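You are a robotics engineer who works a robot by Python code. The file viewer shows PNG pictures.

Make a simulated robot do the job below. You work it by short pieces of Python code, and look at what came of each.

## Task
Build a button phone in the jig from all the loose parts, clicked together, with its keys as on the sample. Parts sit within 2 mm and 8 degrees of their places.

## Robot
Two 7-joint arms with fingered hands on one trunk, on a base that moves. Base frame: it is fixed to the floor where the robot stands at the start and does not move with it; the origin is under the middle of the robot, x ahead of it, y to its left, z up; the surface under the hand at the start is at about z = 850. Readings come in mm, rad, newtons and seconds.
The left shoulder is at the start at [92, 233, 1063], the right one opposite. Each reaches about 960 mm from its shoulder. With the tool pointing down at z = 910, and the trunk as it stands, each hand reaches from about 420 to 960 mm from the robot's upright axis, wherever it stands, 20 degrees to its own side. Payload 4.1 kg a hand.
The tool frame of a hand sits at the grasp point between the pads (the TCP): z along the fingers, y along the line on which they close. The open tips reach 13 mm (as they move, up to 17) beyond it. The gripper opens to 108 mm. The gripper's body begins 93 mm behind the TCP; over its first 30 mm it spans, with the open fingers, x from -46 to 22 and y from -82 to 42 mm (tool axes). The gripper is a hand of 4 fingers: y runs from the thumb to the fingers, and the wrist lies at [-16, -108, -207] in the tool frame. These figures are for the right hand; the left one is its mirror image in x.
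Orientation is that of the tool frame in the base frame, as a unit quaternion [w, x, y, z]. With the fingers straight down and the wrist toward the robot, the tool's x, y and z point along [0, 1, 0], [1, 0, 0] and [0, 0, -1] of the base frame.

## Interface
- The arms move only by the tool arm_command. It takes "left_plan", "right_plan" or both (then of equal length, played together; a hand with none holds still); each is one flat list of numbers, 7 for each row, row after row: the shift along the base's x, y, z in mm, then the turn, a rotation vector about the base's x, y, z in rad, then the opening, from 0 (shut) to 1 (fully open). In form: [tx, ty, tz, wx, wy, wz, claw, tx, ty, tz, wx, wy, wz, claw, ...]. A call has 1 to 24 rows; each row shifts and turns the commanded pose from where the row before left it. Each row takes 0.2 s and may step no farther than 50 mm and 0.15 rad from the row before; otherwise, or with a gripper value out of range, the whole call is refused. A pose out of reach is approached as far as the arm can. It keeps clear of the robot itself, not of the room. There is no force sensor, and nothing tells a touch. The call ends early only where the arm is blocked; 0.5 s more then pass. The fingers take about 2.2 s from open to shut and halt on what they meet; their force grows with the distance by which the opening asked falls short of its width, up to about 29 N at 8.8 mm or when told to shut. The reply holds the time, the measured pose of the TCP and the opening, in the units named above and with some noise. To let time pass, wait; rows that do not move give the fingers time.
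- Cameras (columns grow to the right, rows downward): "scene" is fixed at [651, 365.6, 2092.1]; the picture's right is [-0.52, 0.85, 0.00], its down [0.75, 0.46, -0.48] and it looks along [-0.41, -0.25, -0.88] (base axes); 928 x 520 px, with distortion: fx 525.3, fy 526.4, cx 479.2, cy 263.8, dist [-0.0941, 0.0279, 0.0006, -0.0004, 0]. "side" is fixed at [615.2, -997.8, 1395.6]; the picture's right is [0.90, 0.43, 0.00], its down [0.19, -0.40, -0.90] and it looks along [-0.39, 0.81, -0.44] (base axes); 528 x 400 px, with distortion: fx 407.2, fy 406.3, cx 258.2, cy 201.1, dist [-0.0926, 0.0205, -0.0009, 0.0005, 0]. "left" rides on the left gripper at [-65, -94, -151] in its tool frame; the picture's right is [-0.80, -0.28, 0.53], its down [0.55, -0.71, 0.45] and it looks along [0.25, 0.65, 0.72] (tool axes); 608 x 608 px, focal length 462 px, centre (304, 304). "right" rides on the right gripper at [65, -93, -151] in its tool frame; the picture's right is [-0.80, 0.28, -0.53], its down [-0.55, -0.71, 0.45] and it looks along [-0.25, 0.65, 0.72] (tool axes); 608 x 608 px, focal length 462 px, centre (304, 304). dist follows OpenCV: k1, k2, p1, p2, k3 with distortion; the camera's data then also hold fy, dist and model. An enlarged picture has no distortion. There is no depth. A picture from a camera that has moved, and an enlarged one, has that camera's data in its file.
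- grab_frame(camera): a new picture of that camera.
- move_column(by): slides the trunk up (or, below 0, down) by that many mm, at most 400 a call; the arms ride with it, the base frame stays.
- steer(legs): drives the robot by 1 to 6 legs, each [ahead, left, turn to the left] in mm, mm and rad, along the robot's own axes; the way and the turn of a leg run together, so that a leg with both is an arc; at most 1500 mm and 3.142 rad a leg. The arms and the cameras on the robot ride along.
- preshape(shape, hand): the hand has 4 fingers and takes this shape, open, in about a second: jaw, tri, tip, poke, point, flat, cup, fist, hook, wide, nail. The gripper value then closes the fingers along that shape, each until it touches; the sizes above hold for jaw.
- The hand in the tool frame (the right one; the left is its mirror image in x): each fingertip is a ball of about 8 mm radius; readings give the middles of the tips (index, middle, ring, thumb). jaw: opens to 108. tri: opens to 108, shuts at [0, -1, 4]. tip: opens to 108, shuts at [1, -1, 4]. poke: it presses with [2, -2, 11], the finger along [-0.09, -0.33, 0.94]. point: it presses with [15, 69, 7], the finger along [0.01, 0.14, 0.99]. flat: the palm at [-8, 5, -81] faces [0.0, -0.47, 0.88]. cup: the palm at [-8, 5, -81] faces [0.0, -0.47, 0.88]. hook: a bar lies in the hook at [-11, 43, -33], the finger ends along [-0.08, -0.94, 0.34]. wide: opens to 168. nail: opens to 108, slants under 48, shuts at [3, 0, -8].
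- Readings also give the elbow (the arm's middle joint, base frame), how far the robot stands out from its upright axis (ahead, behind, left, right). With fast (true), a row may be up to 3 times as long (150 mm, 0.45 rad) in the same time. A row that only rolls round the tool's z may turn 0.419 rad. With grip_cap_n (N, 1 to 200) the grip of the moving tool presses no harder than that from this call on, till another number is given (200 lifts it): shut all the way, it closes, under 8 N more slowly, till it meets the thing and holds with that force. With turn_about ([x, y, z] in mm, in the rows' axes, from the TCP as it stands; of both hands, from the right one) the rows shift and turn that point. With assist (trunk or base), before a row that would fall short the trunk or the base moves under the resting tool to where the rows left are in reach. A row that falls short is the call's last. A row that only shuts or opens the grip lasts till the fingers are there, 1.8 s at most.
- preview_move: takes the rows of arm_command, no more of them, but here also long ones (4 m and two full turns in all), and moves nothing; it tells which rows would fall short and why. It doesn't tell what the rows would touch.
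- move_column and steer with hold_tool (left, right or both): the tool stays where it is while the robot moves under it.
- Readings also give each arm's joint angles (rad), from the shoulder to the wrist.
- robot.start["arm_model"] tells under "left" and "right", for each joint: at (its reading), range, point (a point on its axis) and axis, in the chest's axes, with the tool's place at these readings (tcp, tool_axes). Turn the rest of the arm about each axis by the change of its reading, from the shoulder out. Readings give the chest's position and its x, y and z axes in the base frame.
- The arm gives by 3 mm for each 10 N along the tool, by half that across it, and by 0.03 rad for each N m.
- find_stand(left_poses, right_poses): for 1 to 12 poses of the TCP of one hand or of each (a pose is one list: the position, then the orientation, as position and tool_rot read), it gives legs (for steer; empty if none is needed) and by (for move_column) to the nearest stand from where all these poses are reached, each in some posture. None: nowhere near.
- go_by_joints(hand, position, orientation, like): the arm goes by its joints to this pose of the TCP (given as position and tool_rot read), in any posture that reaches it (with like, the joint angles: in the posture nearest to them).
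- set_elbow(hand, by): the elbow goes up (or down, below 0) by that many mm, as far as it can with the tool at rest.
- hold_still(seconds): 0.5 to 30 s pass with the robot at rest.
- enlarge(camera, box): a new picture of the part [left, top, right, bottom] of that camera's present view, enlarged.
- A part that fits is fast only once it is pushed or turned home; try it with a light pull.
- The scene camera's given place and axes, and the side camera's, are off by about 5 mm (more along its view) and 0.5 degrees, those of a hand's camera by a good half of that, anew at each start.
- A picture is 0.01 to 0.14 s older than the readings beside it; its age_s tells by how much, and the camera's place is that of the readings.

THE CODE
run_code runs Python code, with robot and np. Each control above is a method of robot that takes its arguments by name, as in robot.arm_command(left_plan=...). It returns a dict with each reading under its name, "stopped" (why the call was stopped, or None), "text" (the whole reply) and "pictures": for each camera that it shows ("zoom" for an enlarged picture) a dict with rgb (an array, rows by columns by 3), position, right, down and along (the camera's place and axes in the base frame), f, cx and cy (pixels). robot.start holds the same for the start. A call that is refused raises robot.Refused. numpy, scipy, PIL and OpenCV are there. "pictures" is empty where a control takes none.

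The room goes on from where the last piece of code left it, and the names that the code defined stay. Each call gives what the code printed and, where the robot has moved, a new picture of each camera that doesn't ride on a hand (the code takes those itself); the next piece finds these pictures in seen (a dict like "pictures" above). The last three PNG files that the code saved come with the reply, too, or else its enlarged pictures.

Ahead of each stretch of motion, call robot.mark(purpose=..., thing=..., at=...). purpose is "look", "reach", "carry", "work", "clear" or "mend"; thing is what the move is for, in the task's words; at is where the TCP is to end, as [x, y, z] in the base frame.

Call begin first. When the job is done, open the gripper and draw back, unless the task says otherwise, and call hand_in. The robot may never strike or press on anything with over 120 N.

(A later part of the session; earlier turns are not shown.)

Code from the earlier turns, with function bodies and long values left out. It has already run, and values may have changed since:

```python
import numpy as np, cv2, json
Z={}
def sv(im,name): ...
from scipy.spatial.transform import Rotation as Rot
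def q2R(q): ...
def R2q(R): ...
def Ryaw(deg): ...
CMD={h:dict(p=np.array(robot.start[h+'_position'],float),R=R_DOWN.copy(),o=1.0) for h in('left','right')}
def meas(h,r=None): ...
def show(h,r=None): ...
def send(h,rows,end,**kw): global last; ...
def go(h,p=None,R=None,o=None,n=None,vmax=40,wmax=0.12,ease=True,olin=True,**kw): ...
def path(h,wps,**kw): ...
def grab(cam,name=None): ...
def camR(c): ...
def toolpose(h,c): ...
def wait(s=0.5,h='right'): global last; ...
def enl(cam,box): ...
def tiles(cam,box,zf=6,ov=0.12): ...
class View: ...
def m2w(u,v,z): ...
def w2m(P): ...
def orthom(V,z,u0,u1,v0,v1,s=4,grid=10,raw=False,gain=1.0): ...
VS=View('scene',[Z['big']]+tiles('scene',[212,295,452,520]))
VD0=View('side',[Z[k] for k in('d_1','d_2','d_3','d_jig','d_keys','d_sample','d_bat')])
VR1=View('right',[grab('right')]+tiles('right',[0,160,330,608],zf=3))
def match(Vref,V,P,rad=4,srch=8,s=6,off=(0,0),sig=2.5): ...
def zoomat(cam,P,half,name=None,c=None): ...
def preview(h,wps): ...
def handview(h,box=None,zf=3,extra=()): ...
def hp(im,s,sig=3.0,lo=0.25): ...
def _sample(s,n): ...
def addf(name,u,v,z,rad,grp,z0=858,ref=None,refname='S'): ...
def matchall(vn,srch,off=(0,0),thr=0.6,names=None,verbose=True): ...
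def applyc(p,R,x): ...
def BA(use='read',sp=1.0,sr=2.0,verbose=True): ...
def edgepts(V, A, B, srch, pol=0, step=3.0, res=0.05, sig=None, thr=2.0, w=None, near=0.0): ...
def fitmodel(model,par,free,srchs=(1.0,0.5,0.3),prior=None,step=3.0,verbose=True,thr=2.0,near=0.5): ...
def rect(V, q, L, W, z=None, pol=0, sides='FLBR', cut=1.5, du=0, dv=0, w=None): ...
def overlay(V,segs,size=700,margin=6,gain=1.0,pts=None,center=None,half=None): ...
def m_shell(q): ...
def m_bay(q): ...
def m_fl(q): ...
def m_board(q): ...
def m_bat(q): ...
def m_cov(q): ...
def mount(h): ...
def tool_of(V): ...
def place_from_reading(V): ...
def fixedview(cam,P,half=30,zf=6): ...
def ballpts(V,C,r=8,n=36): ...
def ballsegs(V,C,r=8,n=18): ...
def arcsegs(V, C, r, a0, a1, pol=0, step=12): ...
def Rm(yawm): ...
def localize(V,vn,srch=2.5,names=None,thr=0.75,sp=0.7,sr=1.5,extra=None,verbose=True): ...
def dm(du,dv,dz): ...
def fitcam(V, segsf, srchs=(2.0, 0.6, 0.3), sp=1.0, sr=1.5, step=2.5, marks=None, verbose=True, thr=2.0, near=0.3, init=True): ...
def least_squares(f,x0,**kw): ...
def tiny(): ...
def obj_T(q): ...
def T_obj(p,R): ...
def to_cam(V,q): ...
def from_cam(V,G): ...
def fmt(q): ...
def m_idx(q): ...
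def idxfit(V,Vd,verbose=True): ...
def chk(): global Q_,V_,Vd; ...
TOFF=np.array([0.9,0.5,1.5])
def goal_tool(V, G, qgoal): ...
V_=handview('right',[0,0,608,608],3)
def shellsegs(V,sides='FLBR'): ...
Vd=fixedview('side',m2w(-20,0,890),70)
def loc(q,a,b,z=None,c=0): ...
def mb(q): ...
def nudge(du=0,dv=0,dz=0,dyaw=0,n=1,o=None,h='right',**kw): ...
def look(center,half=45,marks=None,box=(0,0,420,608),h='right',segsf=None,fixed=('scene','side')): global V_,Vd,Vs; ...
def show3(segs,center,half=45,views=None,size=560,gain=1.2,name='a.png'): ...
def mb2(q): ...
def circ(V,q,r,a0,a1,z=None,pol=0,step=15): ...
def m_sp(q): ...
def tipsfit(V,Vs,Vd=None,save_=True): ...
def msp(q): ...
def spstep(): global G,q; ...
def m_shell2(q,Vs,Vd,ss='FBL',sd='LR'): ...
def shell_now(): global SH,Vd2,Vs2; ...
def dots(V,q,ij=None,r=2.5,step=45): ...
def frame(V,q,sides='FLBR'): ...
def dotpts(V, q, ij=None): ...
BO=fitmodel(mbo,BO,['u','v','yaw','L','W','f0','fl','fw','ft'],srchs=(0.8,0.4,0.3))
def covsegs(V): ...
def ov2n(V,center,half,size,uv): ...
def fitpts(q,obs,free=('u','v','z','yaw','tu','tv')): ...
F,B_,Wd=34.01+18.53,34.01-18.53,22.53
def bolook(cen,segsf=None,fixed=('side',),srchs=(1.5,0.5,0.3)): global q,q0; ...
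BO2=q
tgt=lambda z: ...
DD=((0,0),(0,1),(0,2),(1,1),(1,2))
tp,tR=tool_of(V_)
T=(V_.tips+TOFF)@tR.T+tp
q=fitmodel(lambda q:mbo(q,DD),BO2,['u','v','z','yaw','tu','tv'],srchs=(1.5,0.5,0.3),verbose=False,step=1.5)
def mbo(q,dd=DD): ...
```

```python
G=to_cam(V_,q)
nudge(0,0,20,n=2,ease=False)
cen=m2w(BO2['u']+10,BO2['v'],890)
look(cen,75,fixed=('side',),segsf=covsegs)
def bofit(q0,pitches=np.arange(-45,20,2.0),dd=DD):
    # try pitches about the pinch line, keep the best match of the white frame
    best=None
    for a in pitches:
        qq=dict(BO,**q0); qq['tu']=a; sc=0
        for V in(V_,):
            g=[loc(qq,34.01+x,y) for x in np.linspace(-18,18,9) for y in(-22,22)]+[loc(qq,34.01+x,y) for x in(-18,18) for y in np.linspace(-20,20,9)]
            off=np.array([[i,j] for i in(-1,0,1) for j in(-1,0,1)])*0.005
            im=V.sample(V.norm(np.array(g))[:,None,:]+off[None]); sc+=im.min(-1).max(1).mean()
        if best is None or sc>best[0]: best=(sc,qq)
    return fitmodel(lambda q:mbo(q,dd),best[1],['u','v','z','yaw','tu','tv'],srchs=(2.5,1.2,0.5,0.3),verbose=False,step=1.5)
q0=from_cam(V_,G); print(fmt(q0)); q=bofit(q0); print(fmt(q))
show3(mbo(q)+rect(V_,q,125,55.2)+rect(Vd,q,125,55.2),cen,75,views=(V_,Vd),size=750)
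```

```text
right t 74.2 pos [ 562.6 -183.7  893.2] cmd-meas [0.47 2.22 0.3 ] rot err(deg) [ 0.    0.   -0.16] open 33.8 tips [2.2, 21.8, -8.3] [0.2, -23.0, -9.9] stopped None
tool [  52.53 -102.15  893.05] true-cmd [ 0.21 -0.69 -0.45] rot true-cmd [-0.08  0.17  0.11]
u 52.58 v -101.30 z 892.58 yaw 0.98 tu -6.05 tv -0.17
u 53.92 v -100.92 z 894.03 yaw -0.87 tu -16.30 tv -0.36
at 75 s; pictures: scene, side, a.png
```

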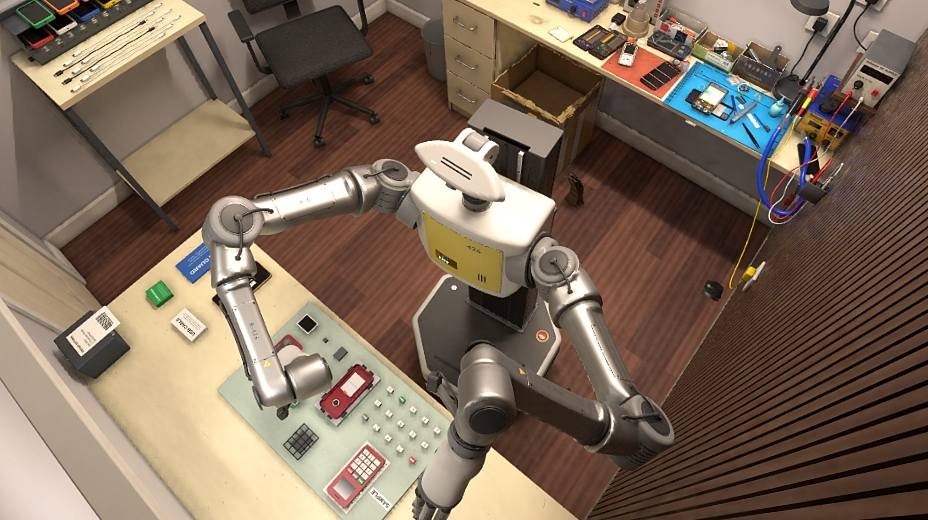

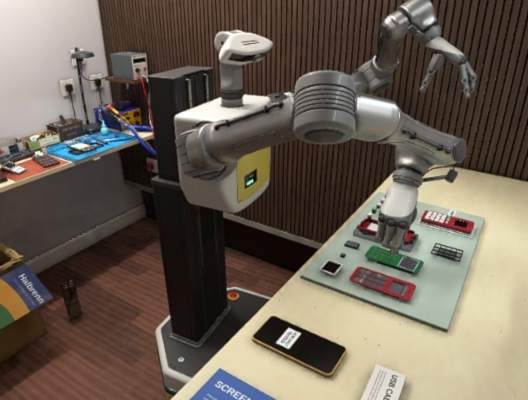

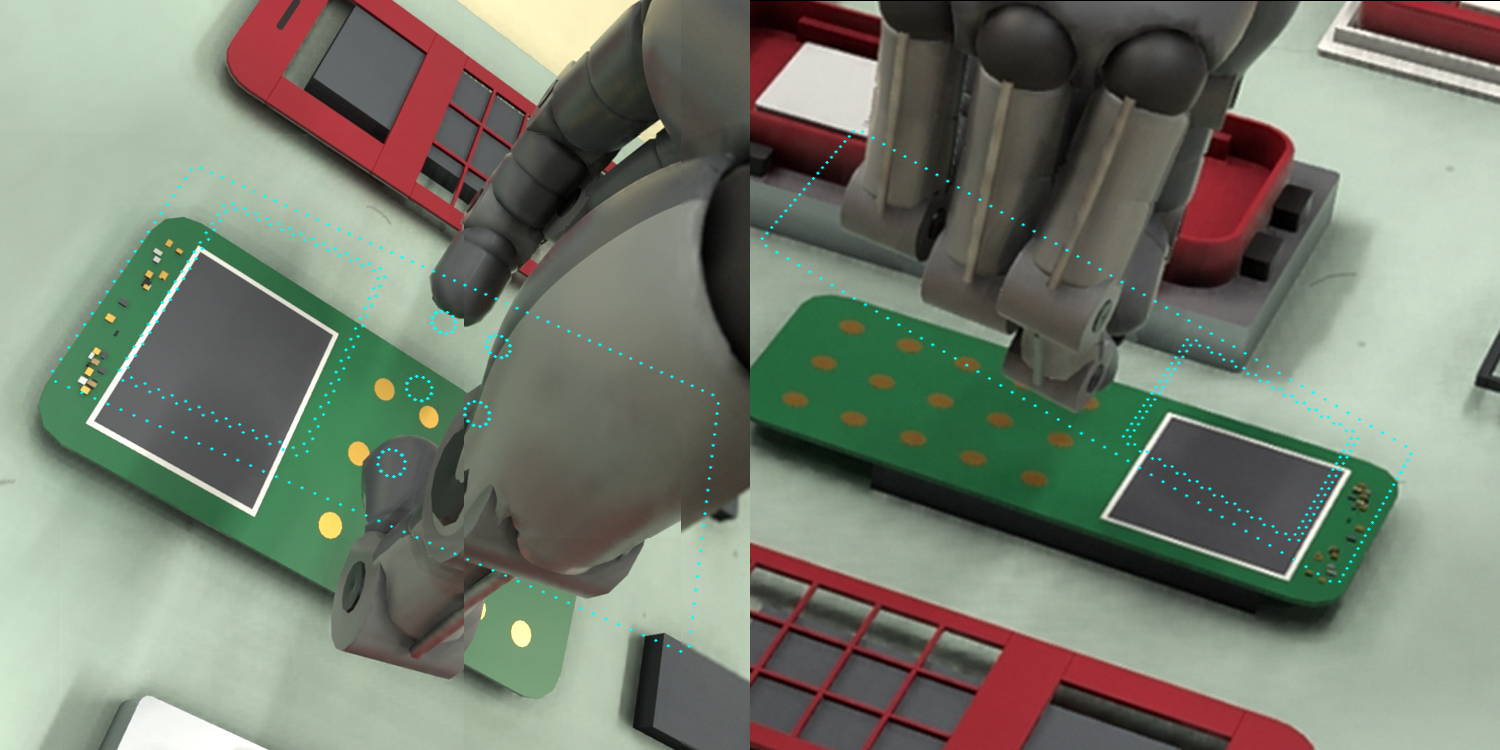

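```python
obs=[(V_,ab,ov2n(V_,cen,75,750,uv)) for ab,uv in(((F,-Wd),(198,246)),((B_,-Wd),(338,334)),((B_,Wd),(255,516)),((F,Wd),(87,423)))]+[(Vd,ab,ov2n(Vd,cen,75,750,uv)) for ab,uv in(((B_,Wd),(418,412)),((F,Wd),(602,471)),((F,-Wd),(539,580)),((B_,-Wd),(351,517)))]
q=fitpts(dict(BO),obs)
q=fitmodel(lambda q:mbo(q,((0,0),(0,2))),q,['u','v','z','yaw','tu','tv'],srchs=(0.8,0.5,0.3),verbose=False,step=1.5); print(fmt(q)); BO2=q
robot.mark(purpose='mend',thing='board',at=list(m2w(q['u'],q['v'],864)))
Rb=Rm(-90+q['yaw']-1.8); PCb=np.array([-0.3,0.0,0])
tgt=lambda z:m2w(BO2['u']-0.3,BO2['v']-0.7,z)-Rb@PCb
path('right',[dict(p=tgt(884),R=Rb,o=0.49,n=4,olin=False),dict(p=tgt(869.5),n=3)])
look(m2w(q['u'],q['v'],870),60,fixed=('side',),segsf=lambda V:covsegs(V))
tp,tR=tool_of(V_); T=(V_.tips+TOFF)@tR.T+tp; print(w2m(T[[0,3]]))
q=fitmodel(lambda q:mbo(q,DD),BO2,['u','v','z','yaw','tu','tv'],srchs=(0.8,0.5,0.3),verbose=False,step=1.5); print(fmt(q))
show3([s for V in(V_,Vd) for i,r in((0,7.3),(3,8.4)) for s in ballsegs(V,T[i],r)]+rect(V_,q,125,55.2)+rect(Vd,q,125,55.2),m2w(q['u'],q['v'],870),45,views=(V_,Vd),size=750)
```

```text
pts rms 0.19959204298183528
u 51.02 v -95.47 z 867.17 yaw -0.81 tu 0.04 tv -0.01
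right t 77.0 pos [ 563.2 -177.2  869.1] cmd-meas [-0.66  1.14  0.4 ] rot err(deg) [0.   0.   0.05] open 52.9 tips [0.2, 34.0, -4.7] [-1.8, -34.4, -6.4] stopped None
tool [ 51.57 -96.03 868.56] true-cmd [ 0.55  0.15 -0.94] rot true-cmd [-0.15  0.01 -0.05]
[[  51.07 -130.54  871.86]
 [  52.24  -62.11  873.37]]
u 51.11 v -95.41 z 867.17 yaw -0.81 tu 0.01 tv 0.06
at 77 s; pictures: scene, side, a.png
```

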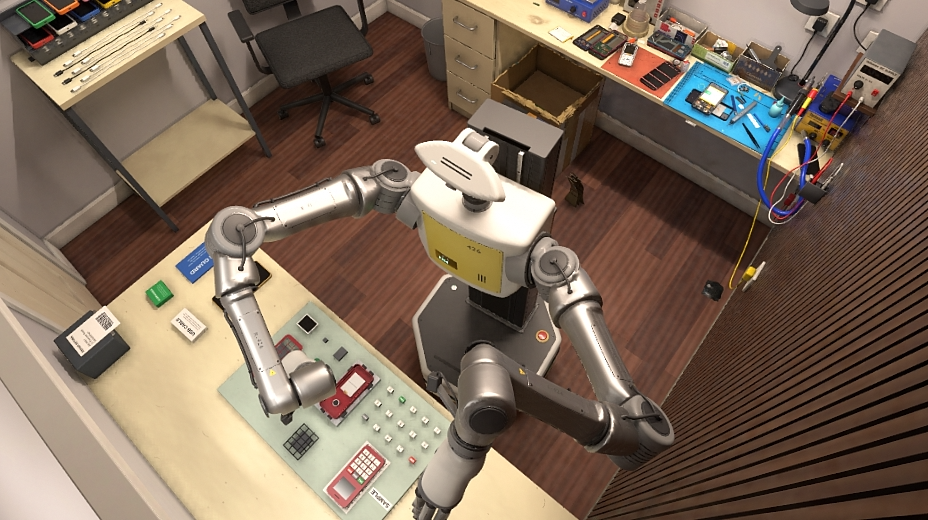

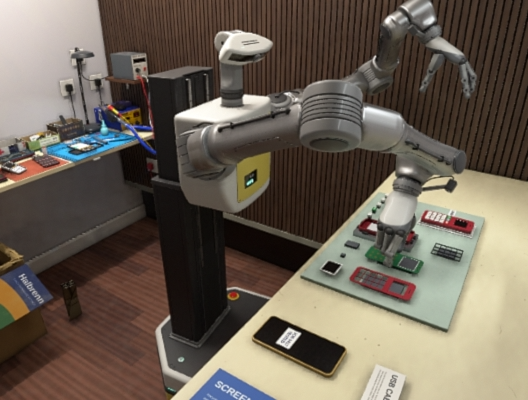

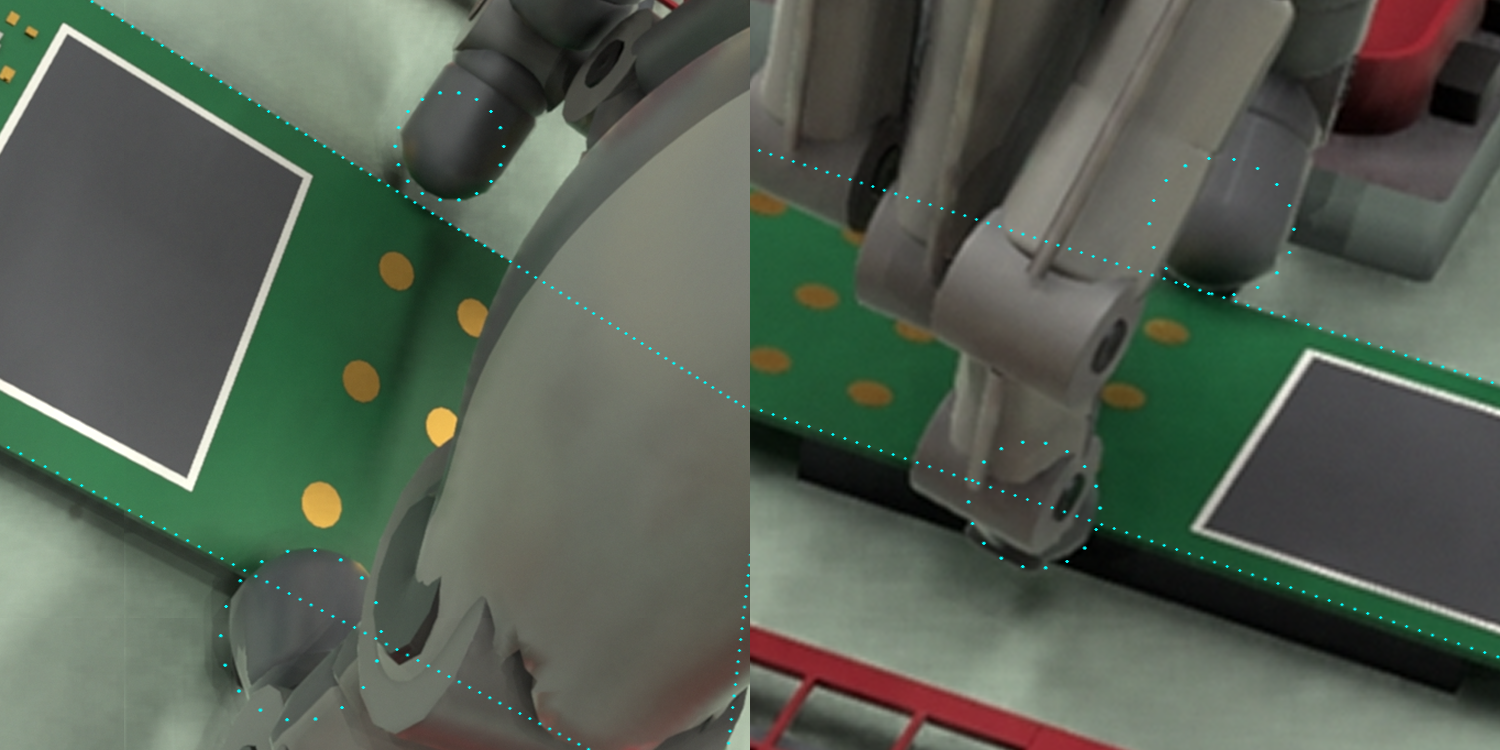

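```python
c_=m2w(BO2['u'],BO2['v'],870)
for uv in((49,478),(708,692)): print(w2m(Vd.onz(ov2n(Vd,c_,45,750,uv),858.8)))
sv(np.hstack([orthom(Vd,858.8,0,110,-140,-95,7,5,gain=1.8),orthom(VS,865.8,10,110,-225,-165,7.7,5,gain=1.5)]),'a.png')
```

```text
[  21.47 -121.45  858.8 ]
[  98.81 -120.8   858.8 ]
at 77 s; pictures: a.png
```

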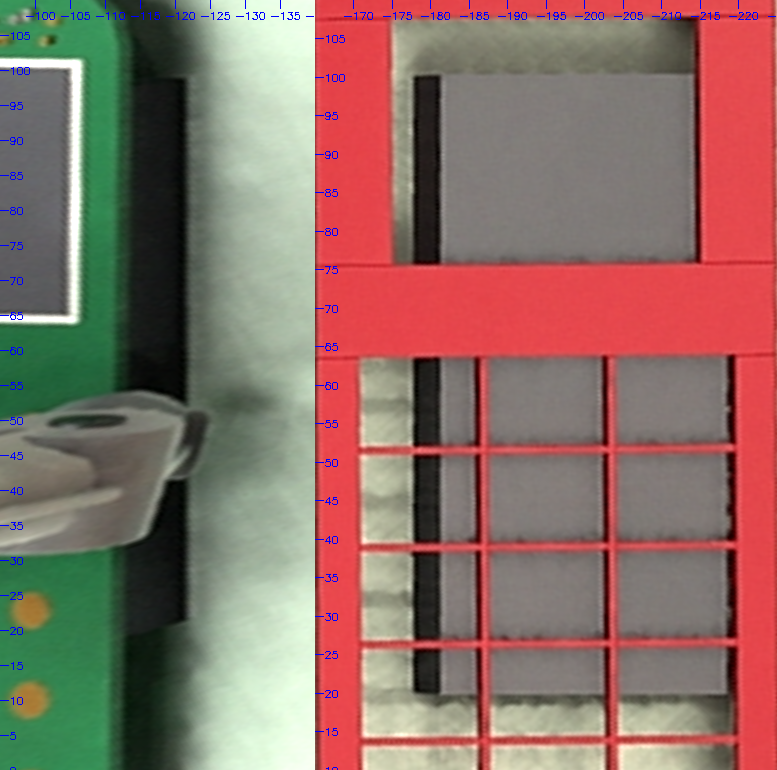

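```python
p0=CMD['right']['p']
path('right',[dict(p=p0+dm(0,0.8,-3.5),n=2),dict(p=p0+dm(0,0.8,-5.2),o=0.445,n=1),dict(o=0.0,n=1)],grip_cap_n=12)
look(m2w(q['u'],q['v'],870),60,fixed=('side',),segsf=lambda V:covsegs(V))
tp,tR=tool_of(V_); T=(V_.tips+TOFF)@tR.T+tp; print(w2m(T[[0,3]]))
q=fitmodel(lambda q:mbo(q,DD),BO2,['u','v','z','yaw','tu','tv'],srchs=(2.5,1.2,0.5,0.3),verbose=False,step=1.5); print(fmt(q))
show3([s for V in(V_,Vd) for i,r in((0,7.3),(3,8.4)) for s in ballsegs(V,T[i],r)]+rect(V_,q,125,55.2)+rect(Vd,q,125,55.2),m2w(q['u'],q['v'],870),45,views=(V_,Vd),size=750)
```

```text
right t 78.7 pos [ 561.6 -177.8  863.3] cmd-meas [1.05 2.53 1.  ] rot err(deg) [ 0.11 -0.01  0.05] open 39.4 tips [-0.1, 29.0, -7.5] [-0.9, -24.9, -10.6] stopped None
tool [ 50.56 -96.83 862.59] true-cmd [-0.45 -1.44 -1.71] rot true-cmd [-0.21  0.01 -0.1 ]
[[  49.96 -126.31  868.69]
 [  51.71  -72.42  871.6 ]]
u 52.45 v -94.94 z 868.60 yaw -4.16 tu -0.85 tv -1.74
at 79 s; pictures: scene, side, a.png
```

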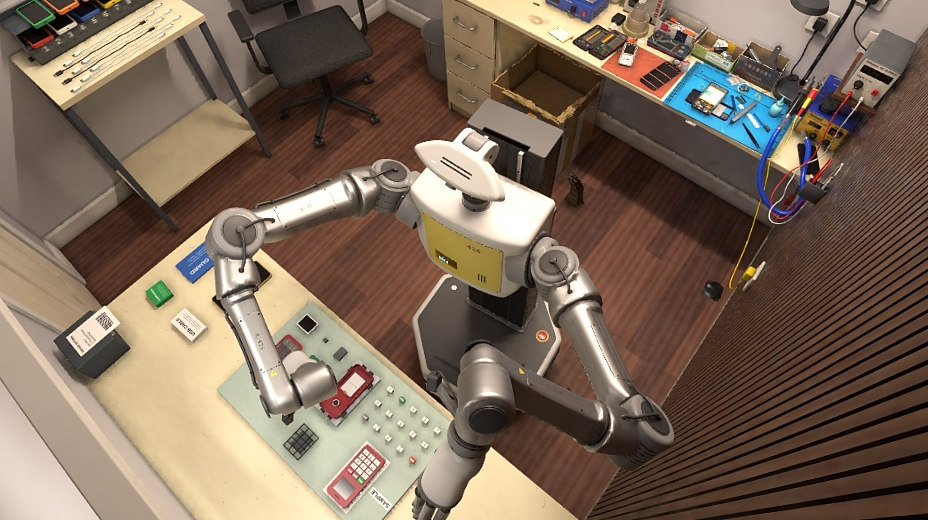

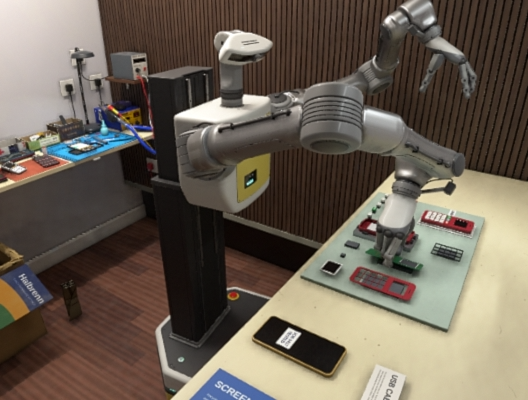

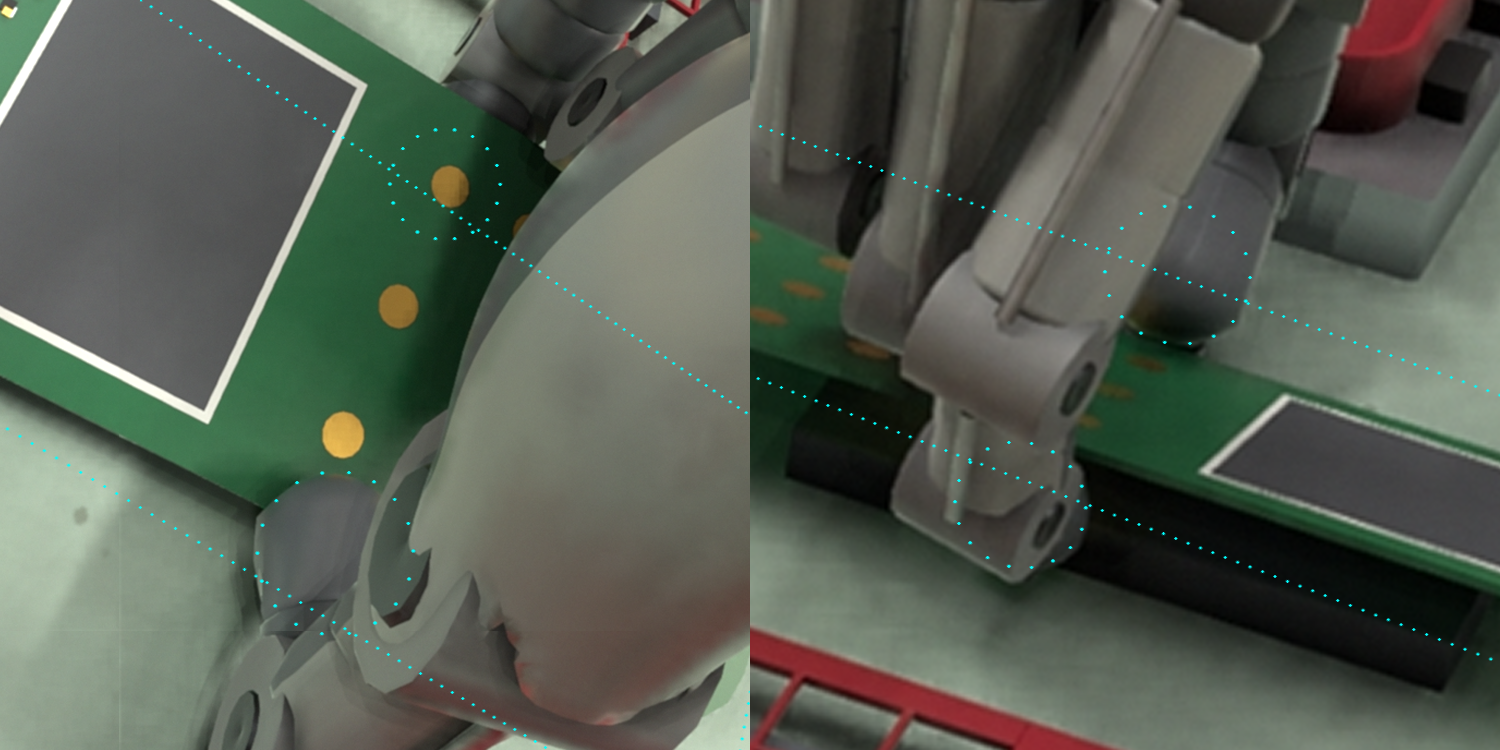

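```python
c_=m2w(q['u'],q['v'],870)
obs=[(V_,ab,ov2n(V_,c_,45,750,uv)) for ab,uv in(((B_,-Wd),(368,86)),((B_,Wd),(208,424)),((0.24,16.6),(343,434)),((0.24,0),(398,306)),((0.24,-16.6),(450,186)))]+[(Vd,ab,ov2n(Vd,c_,45,750,uv)) for ab,uv in(((B_,Wd),(534,394)),((B_,-Wd),(448,473)))]
q=fitpts(dict(BO,**{k:q[k] for k in('u','v','z')}),obs); print(fmt(q))
q=fitmodel(lambda q:mbo(q,((0,0),(0,1),(0,2))),q,['u','v','z','yaw','tu','tv'],srchs=(1,0.5,0.3),verbose=False,step=1.5); print(fmt(q))
for ab in((62.5,27.6),(62.5,-27.6),(-62.5,27.6),(-62.5,-27.6),(0,27.6),(0,-27.6)): print(ab,w2m(loc(q,*ab)))
Vd=fixedview('side',c_,85)
show3(rect(V_,q,125,55.2)+rect(Vd,q,125,55.2)+mbo(q),m2w(q['u'],q['v'],872),75,views=(V_,Vd),size=750)
```

```text
pts rms 0.1869339248565543
u 53.13 v -103.21 z 872.95 yaw 0.19 tu -1.40 tv -18.21
u 53.07 v -103.02 z 872.89 yaw 0.46 tu -0.69 tv -18.08
(62.5, 27.6) [115.25 -76.28 863.58]
(62.5, -27.6) [ 115.88 -128.75  880.71]
(-62.5, 27.6) [ -9.74 -77.28 865.08]
(-62.5, -27.6) [  -9.11 -129.75  882.21]
(0, 27.6) [ 52.76 -76.78 864.33]
(0, -27.6) [  53.38 -129.25  881.46]
at 79 s; pictures: a.png
```

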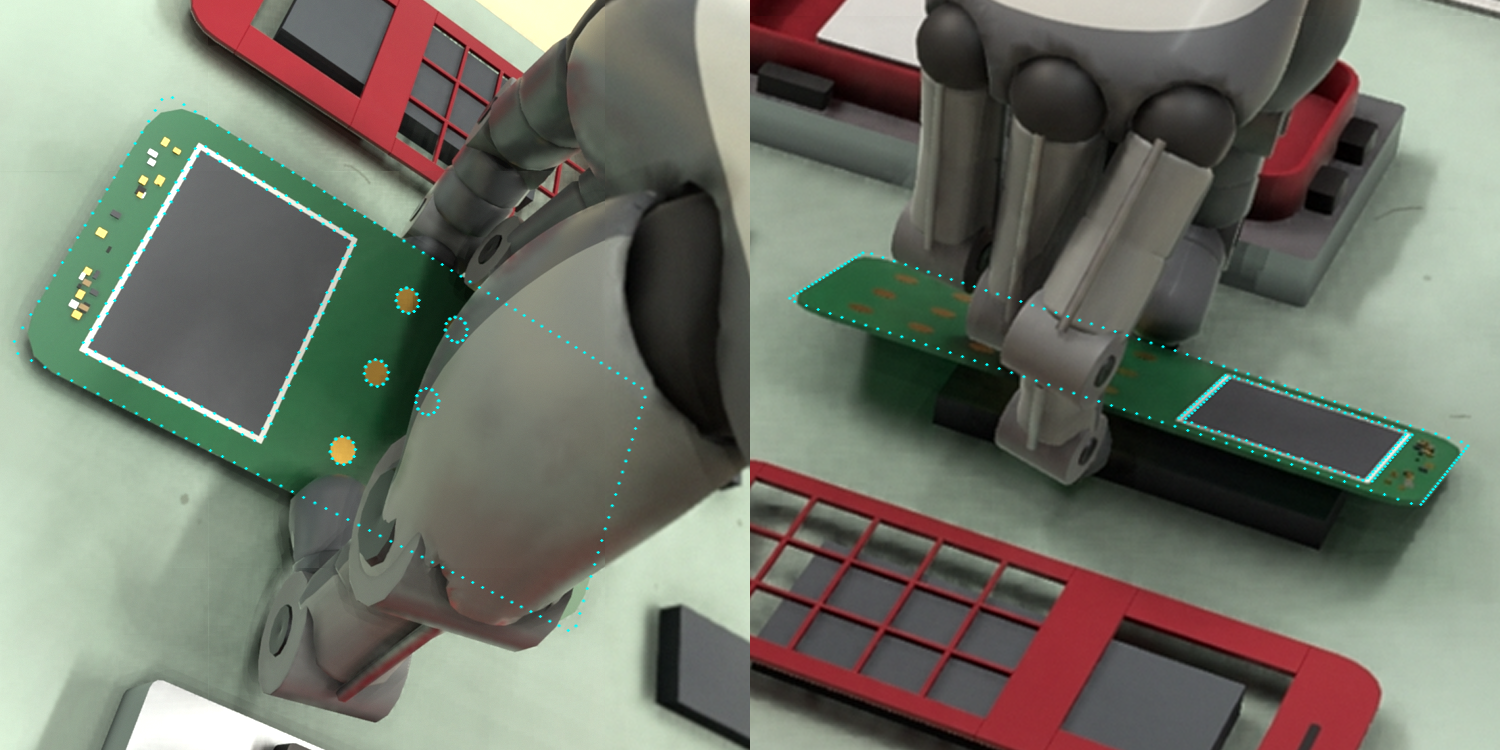

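```python
VN_s=View('scene',[Z['s_nail']]); VN_s.p,VN_s.R=VS.p,VS.R
VN_d=View('side',[Z['d_nail']]); VN_d.p,VN_d.R=VD0.p,VD0.R
tp1,tR1=tool_of(VR1)
def axis_overlay(V,tp,tR,c,half,size=520,gain=1.7,rolls=(0,15)):
    C=tp+tR@np.array(c); S=[]
    im=overlay(V,[],size,center=C,half=half,gain=gain)
    dep=((C-V.p)@V.R)[2]; f=lambda P:tuple(int(x) for x in(((V.norm(P)-V.norm(C))/(half/dep)+1)/2*size))
    for r_,col in zip(rolls,((0,255,255),(255,0,255))):
        d=tR@np.array([np.cos(np.radians(r_)),0,np.sin(np.radians(r_))])
        for o in(-12,0,12): cv2.line(im,f(C-12*d+o*V.R[:,1]),f(C+12*d+o*V.R[:,1]),col,1,cv2.LINE_AA)
    return im
tp,tR=tool_of(V_)
row1=[axis_overlay(VR1,tp1,tR1,(0,-54,-20),24),axis_overlay(VN_s,tp1,tR1,(0,-54,-20),24),axis_overlay(VN_d,tp1,tR1,(0,-45,-14),26)]
row2=[axis_overlay(Vd,tp,tR,(3,52,-20),28),axis_overlay(VN_s,tp1,tR1,(5,55,-25),28),axis_overlay(VN_d,tp1,tR1,(3,45,-14),26)]
sv(np.vstack([np.hstack(row1),np.hstack(row2)]),'a.png')
```

```text
at 79 s; pictures: a.png
```

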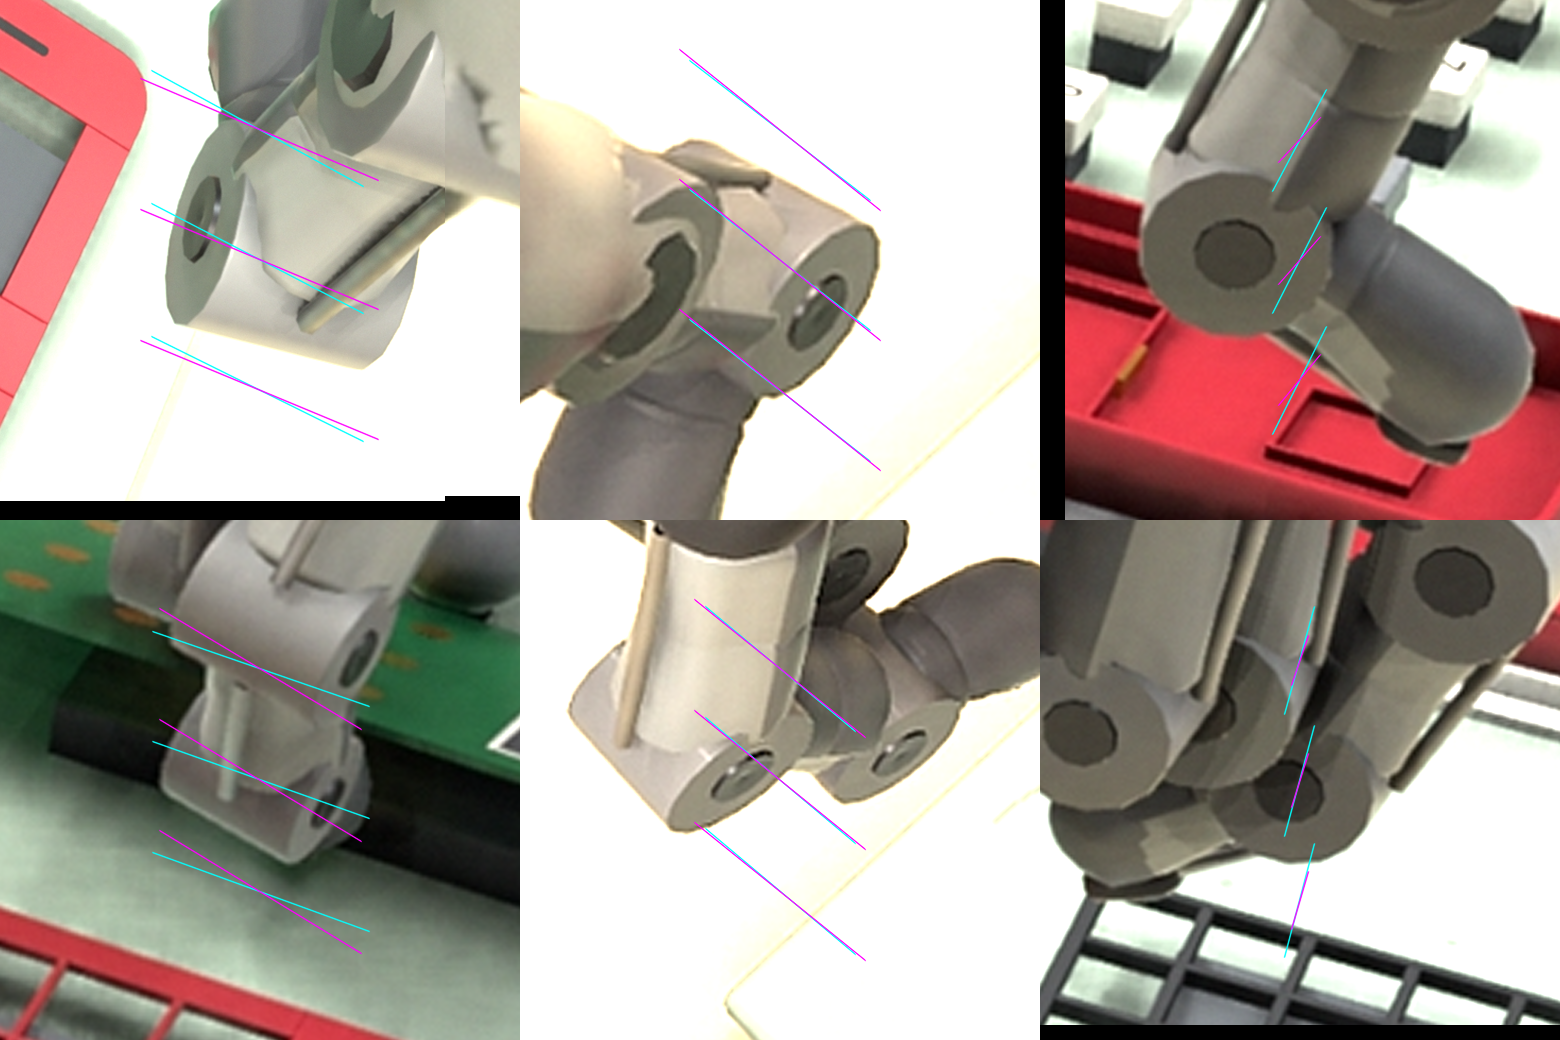

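```python
def plane_n(V,tp,tR,c,half,a,b,size=520):
    C=tp+tR@np.array(c); n=np.cross(V.ray(ov2n(V,C,half,size,a)),V.ray(ov2n(V,C,half,size,b))); return tR.T@n/np.linalg.norm(n)
for nm,a,b in(('thumb',plane_n(VR1,tp1,tR1,(0,-54,-20),24,(178,323),(364,368)),plane_n(VN_s,tp1,tR1,(0,-54,-20),24,(200,149),(345,224))),
              ('index',plane_n(Vd,tp,tR,(3,52,-20),28,(163,273),(288,343)),plane_n(VN_s,tp1,tR1,(5,55,-25),28,(50,192),(155,308)))):
    d=np.cross(a,b); print(nm,np.linalg.norm(d)); d/=np.linalg.norm(d)*np.sign(d[0]); print(d,'roll',np.degrees(np.arctan2(d[2],d[0])),'yaw',np.degrees(np.arctan2(d[1],d[0])))
```

```text
thumb 0.27983008297497136
[ 0.98 -0.17  0.1 ] roll 5.944809621573504 yaw -9.704344264873598
index 0.8660416543582752
[0.99 0.12 0.12] roll 7.048092432560244 yaw 6.978985383164186
at 79 s; pictures: none, as the robot has not moved
```

```python
def Rg(yaw,roll=0,pitch=0): return Rm(yaw)@Rot.from_euler('yx',[roll,pitch],degrees=True).as_matrix()
print(Rg(-90,9)@np.array([0.99,0,0.12]))   # nail edge direction: should be about level
p0=CMD['right']['p']
path('right',[dict(p=p0+dm(1,-6.5,7),o=0.545,n=3,ease=False),dict(o=0.545,n=1),dict(p=p0+dm(3,-7,16),n=2),dict(p=p0+dm(3,-7,14),R=Rg(-90-1.5,9),o=0.458,n=2)])
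look(m2w(53,-104,870),75,fixed=('side',),segsf=lambda V:covsegs(V))
q=fitmodel(lambda q:mbo(q,DD),dict(BO,u=53.1,v=-104.2,yaw=0.4),['u','v','yaw'],srchs=(3,1.5,0.5,0.3),verbose=False,step=1.5); print(fmt(q))
tp,tR=tool_of(V_); T=(V_.tips+TOFF)@tR.T+tp; print(w2m(T[[0,3]]))
show3([s for V in(V_,Vd) for i,r in((0,7.3),(3,8.4)) for s in ballsegs(V,T[i],r)]+rect(V_,q,125,55.2)+rect(Vd,q,125,55.2)+mbo(q),m2w(q['u'],q['v'],872),70,views=(V_,Vd),size=750)
```

```text
[ 0.99 -0.15  0.04]
right t 80.8 pos [ 563.4 -182.8  878.2] cmd-meas [1.2  0.17 0.1 ] rot err(deg) [ 0.02 -0.13  0.04] open 53.1 tips [-0.1, 30.9, -4.9] [-2.5, -33.8, -6.2] stopped None
tool [  53.35 -101.83  877.43] true-cmd [-0.67  0.56 -0.87] rot true-cmd [-0.02  0.2  -0.13]
u 54.35 v -104.98 z 867.20 yaw 1.92 tu 0.00 tv 0.00
[[  52.73 -133.22  880.95]
 [  51.99  -68.47  881.8 ]]
at 81 s; pictures: scene, side, a.png
```

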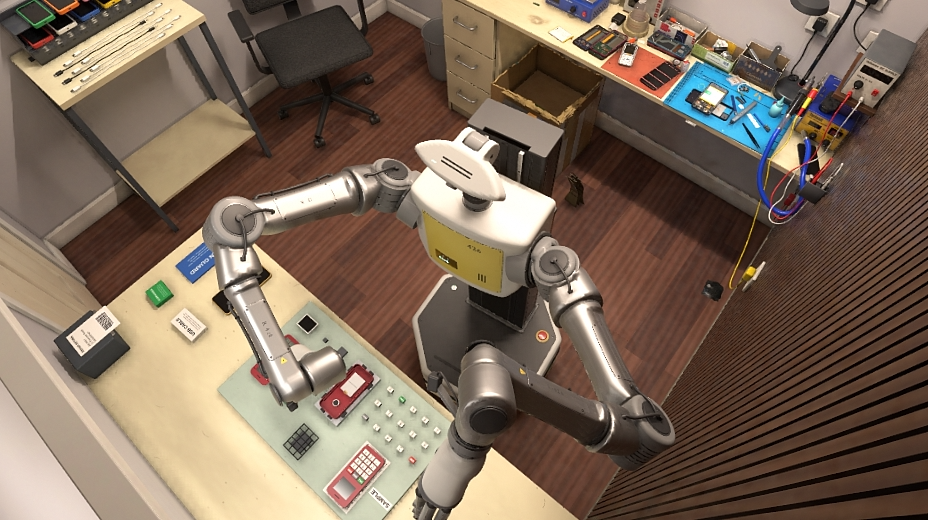

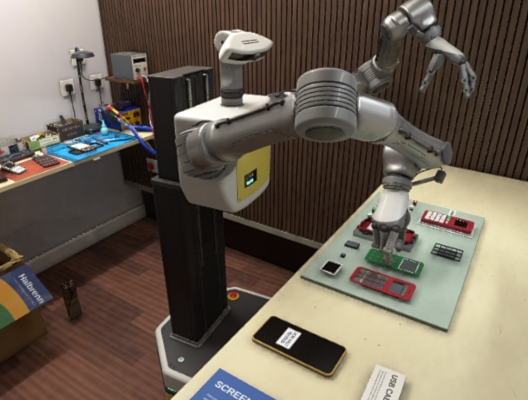

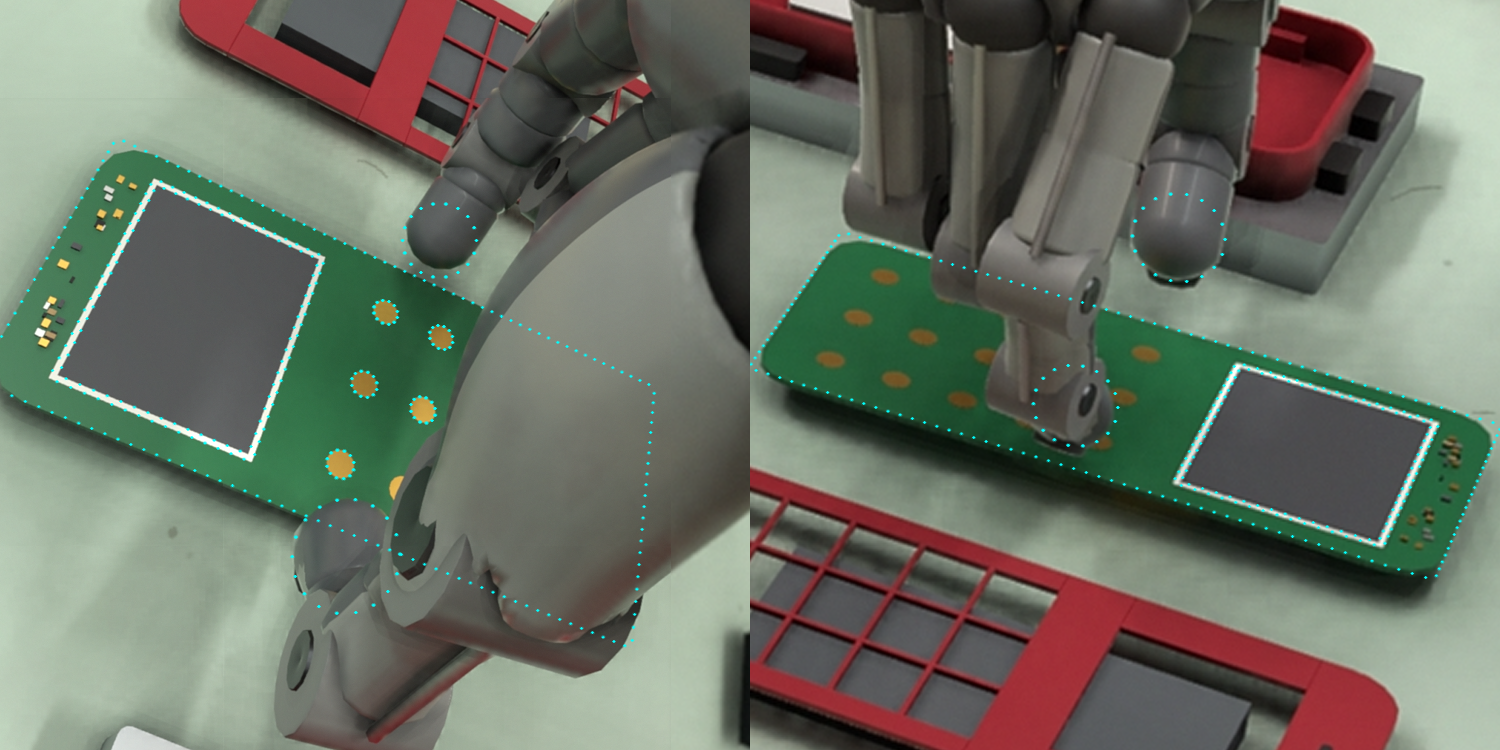

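```python
BO2=q
nudge(2.3,-2.3,-5.8,1.8,n=2)
look(m2w(54,-105,870),60,fixed=('side',),segsf=lambda V:frame(V,BO2)+covsegs(V))
tp,tR=tool_of(V_); T=(V_.tips+TOFF)@tR.T+tp; print(w2m(T[[0,3]]))
def m_t(q,i,r): 
    C=m2w(q['u'],q['v'],q['z'])
    return arcsegs(V_,C,r,*((35,200) if i==0 else (185,300)))+(arcsegs(Vd,C,r,-15,60)+arcsegs(Vd,C,r,125,190) if i==3 else [])
t=w2m(T[3]); th=fitmodel(lambda q:m_t(q,3,8.3),dict(u=t[0],v=t[1],z=t[2]),['u','v','z'],srchs=(1.5,0.8,0.4),step=1,thr=3,verbose=False); print('thumb',fmt(th))
t=w2m(T[0]); ix=fitmodel(lambda q:m_t(q,0,7.3),dict(u=t[0],v=t[1],z=th['z']-1.4),['u','v'],srchs=(1.5,0.8,0.4),step=1,thr=3,verbose=False); print('index',fmt(ix))
show3(m_t(th,3,8.3)+m_t(ix,0,7.3)+rect(V_,BO2,125,55.2)+rect(Vd,BO2,125,55.2),m2w(54,-105,872),42,views=(V_,Vd),size=800,gain=1.5)
```

```text
right t 81.7 pos [ 565.9 -185.3  871.5] cmd-meas [0.64 0.06 1.  ] rot err(deg) [-0.28  0.11 -0.03] open 48.9 tips [0.1, 32.6, -6.2] [-2.4, -32.1, -8.4] stopped None
tool [  56.19 -104.13  871.57] true-cmd [-0.13  0.55 -0.93] rot true-cmd [ 0.2  -0.03 -0.03]
[[  56.59 -137.25  876.25]
 [  53.48  -72.57  878.26]]
thumb u 54.12 v -72.88 z 878.59
index u 56.16 v -136.85 z 877.19
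at 82 s; pictures: scene, side, a.png
```

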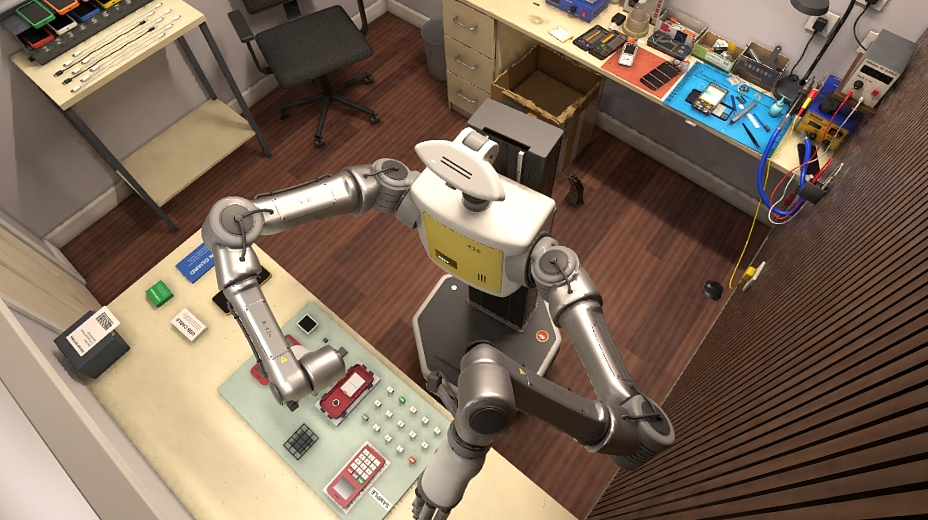

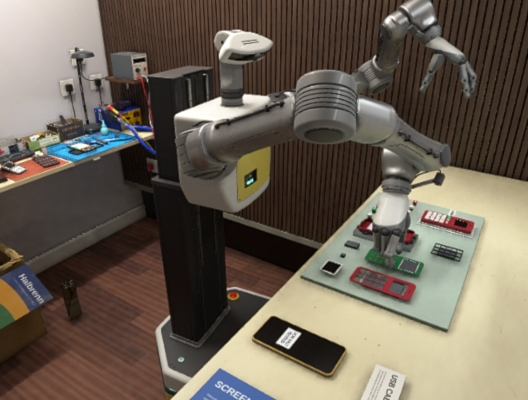

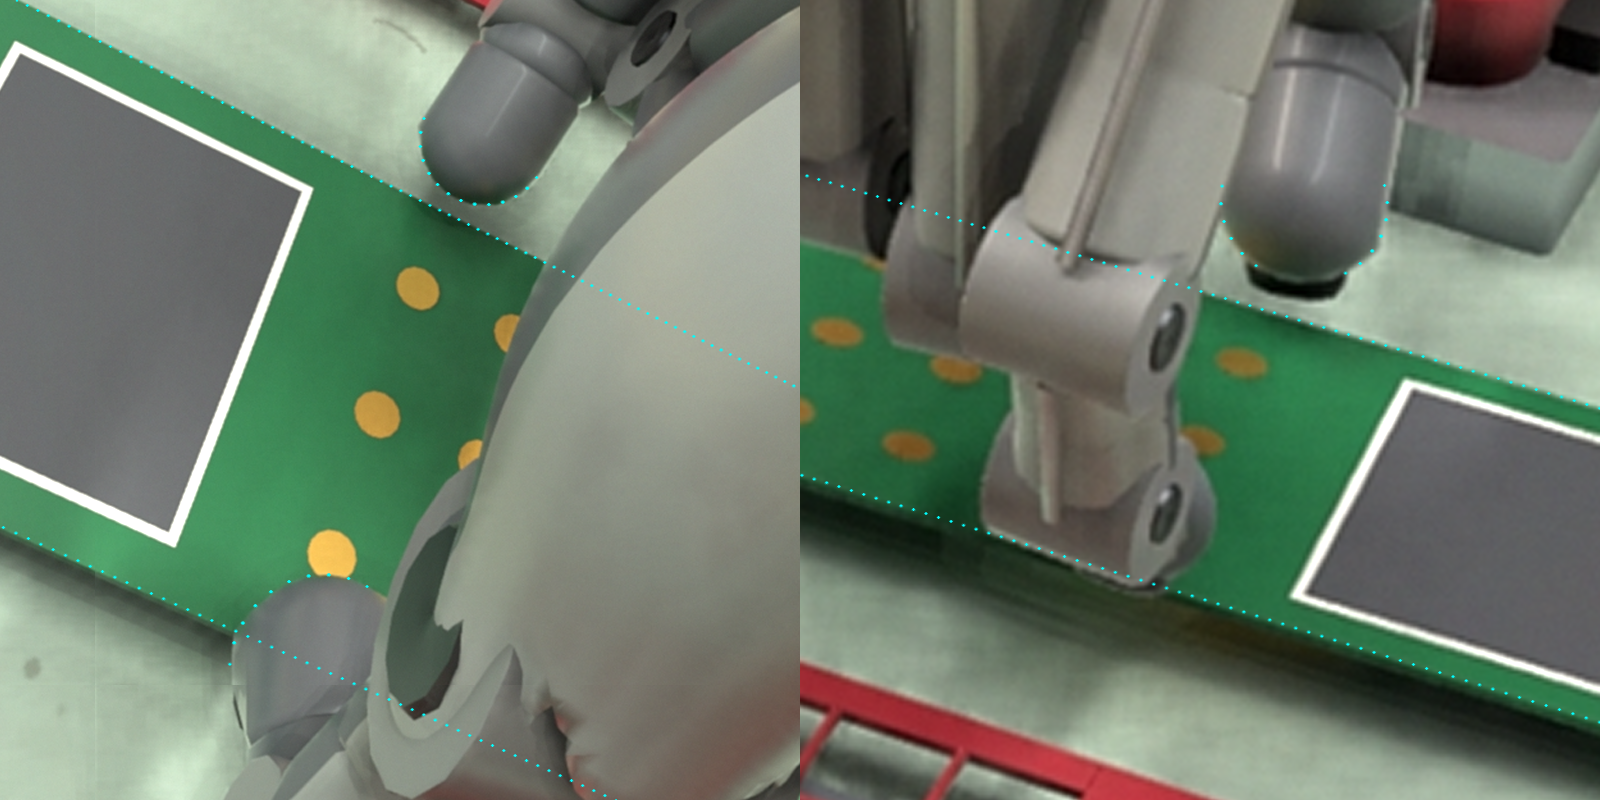

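```python
nudge(0,0,-6.0,n=3)
look(m2w(54,-105,870),60,fixed=('side',),segsf=lambda V:covsegs(V))
tp,tR=tool_of(V_); T=(V_.tips+TOFF)@tR.T+tp; print(w2m(T[[0,3]]))
def tips_bo():
    global th,ix
    tp,tR=tool_of(V_); T=(V_.tips+TOFF)@tR.T+tp
    t=w2m(T[3]); th=fitmodel(lambda q:m_t(q,3,8.3),dict(u=t[0],v=t[1],z=t[2]),['u','v','z'],srchs=(1.5,0.8,0.4),step=1,thr=3,verbose=False); print('thumb',fmt(th))
    t=w2m(T[0]); ix=fitmodel(lambda q:m_t(q,0,7.3),dict(u=t[0],v=t[1],z=th['z']-1.4),['u','v'],srchs=(1.5,0.8,0.4),step=1,thr=3,verbose=False); print('index',fmt(ix))
tips_bo()
q=fitmodel(lambda q:mbo(q,DD[:3]),BO2,['u','v','z','yaw','tu','tv'],srchs=(2.5,1.2,0.5,0.3),verbose=False,step=1.5); print(fmt(q))
show3(m_t(th,3,8.3)+m_t(ix,0,7.3)+rect(V_,q,125,55.2)+rect(Vd,q,125,55.2)+mbo(q),m2w(54,-105,872),42,views=(V_,Vd),size=800,gain=1.5)
```

```text
right t 82.6 pos [ 565.7 -186.7  866.4] cmd-meas [0.84 1.46 0.1 ] rot err(deg) [-0.17  0.1   0.09] open 49.3 tips [0.1, 32.6, -6.2] [-1.5, -32.8, -8.2] stopped None
tool [  55.82 -104.18  866.09] true-cmd [-0.49  0.5  -0.41] rot true-cmd [ 0.16 -0.05 -0.07]
[[  56.21 -137.3   870.79]
 [  54.05  -71.91  872.7 ]]
thumb u 53.45 v -72.01 z 873.84
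index u 55.84 v -136.68 z 872.44
u 54.39 v -104.91 z 867.20 yaw 1.93 tu 0.11 tv 0.15
at 83 s; pictures: scene, side, a.png
```

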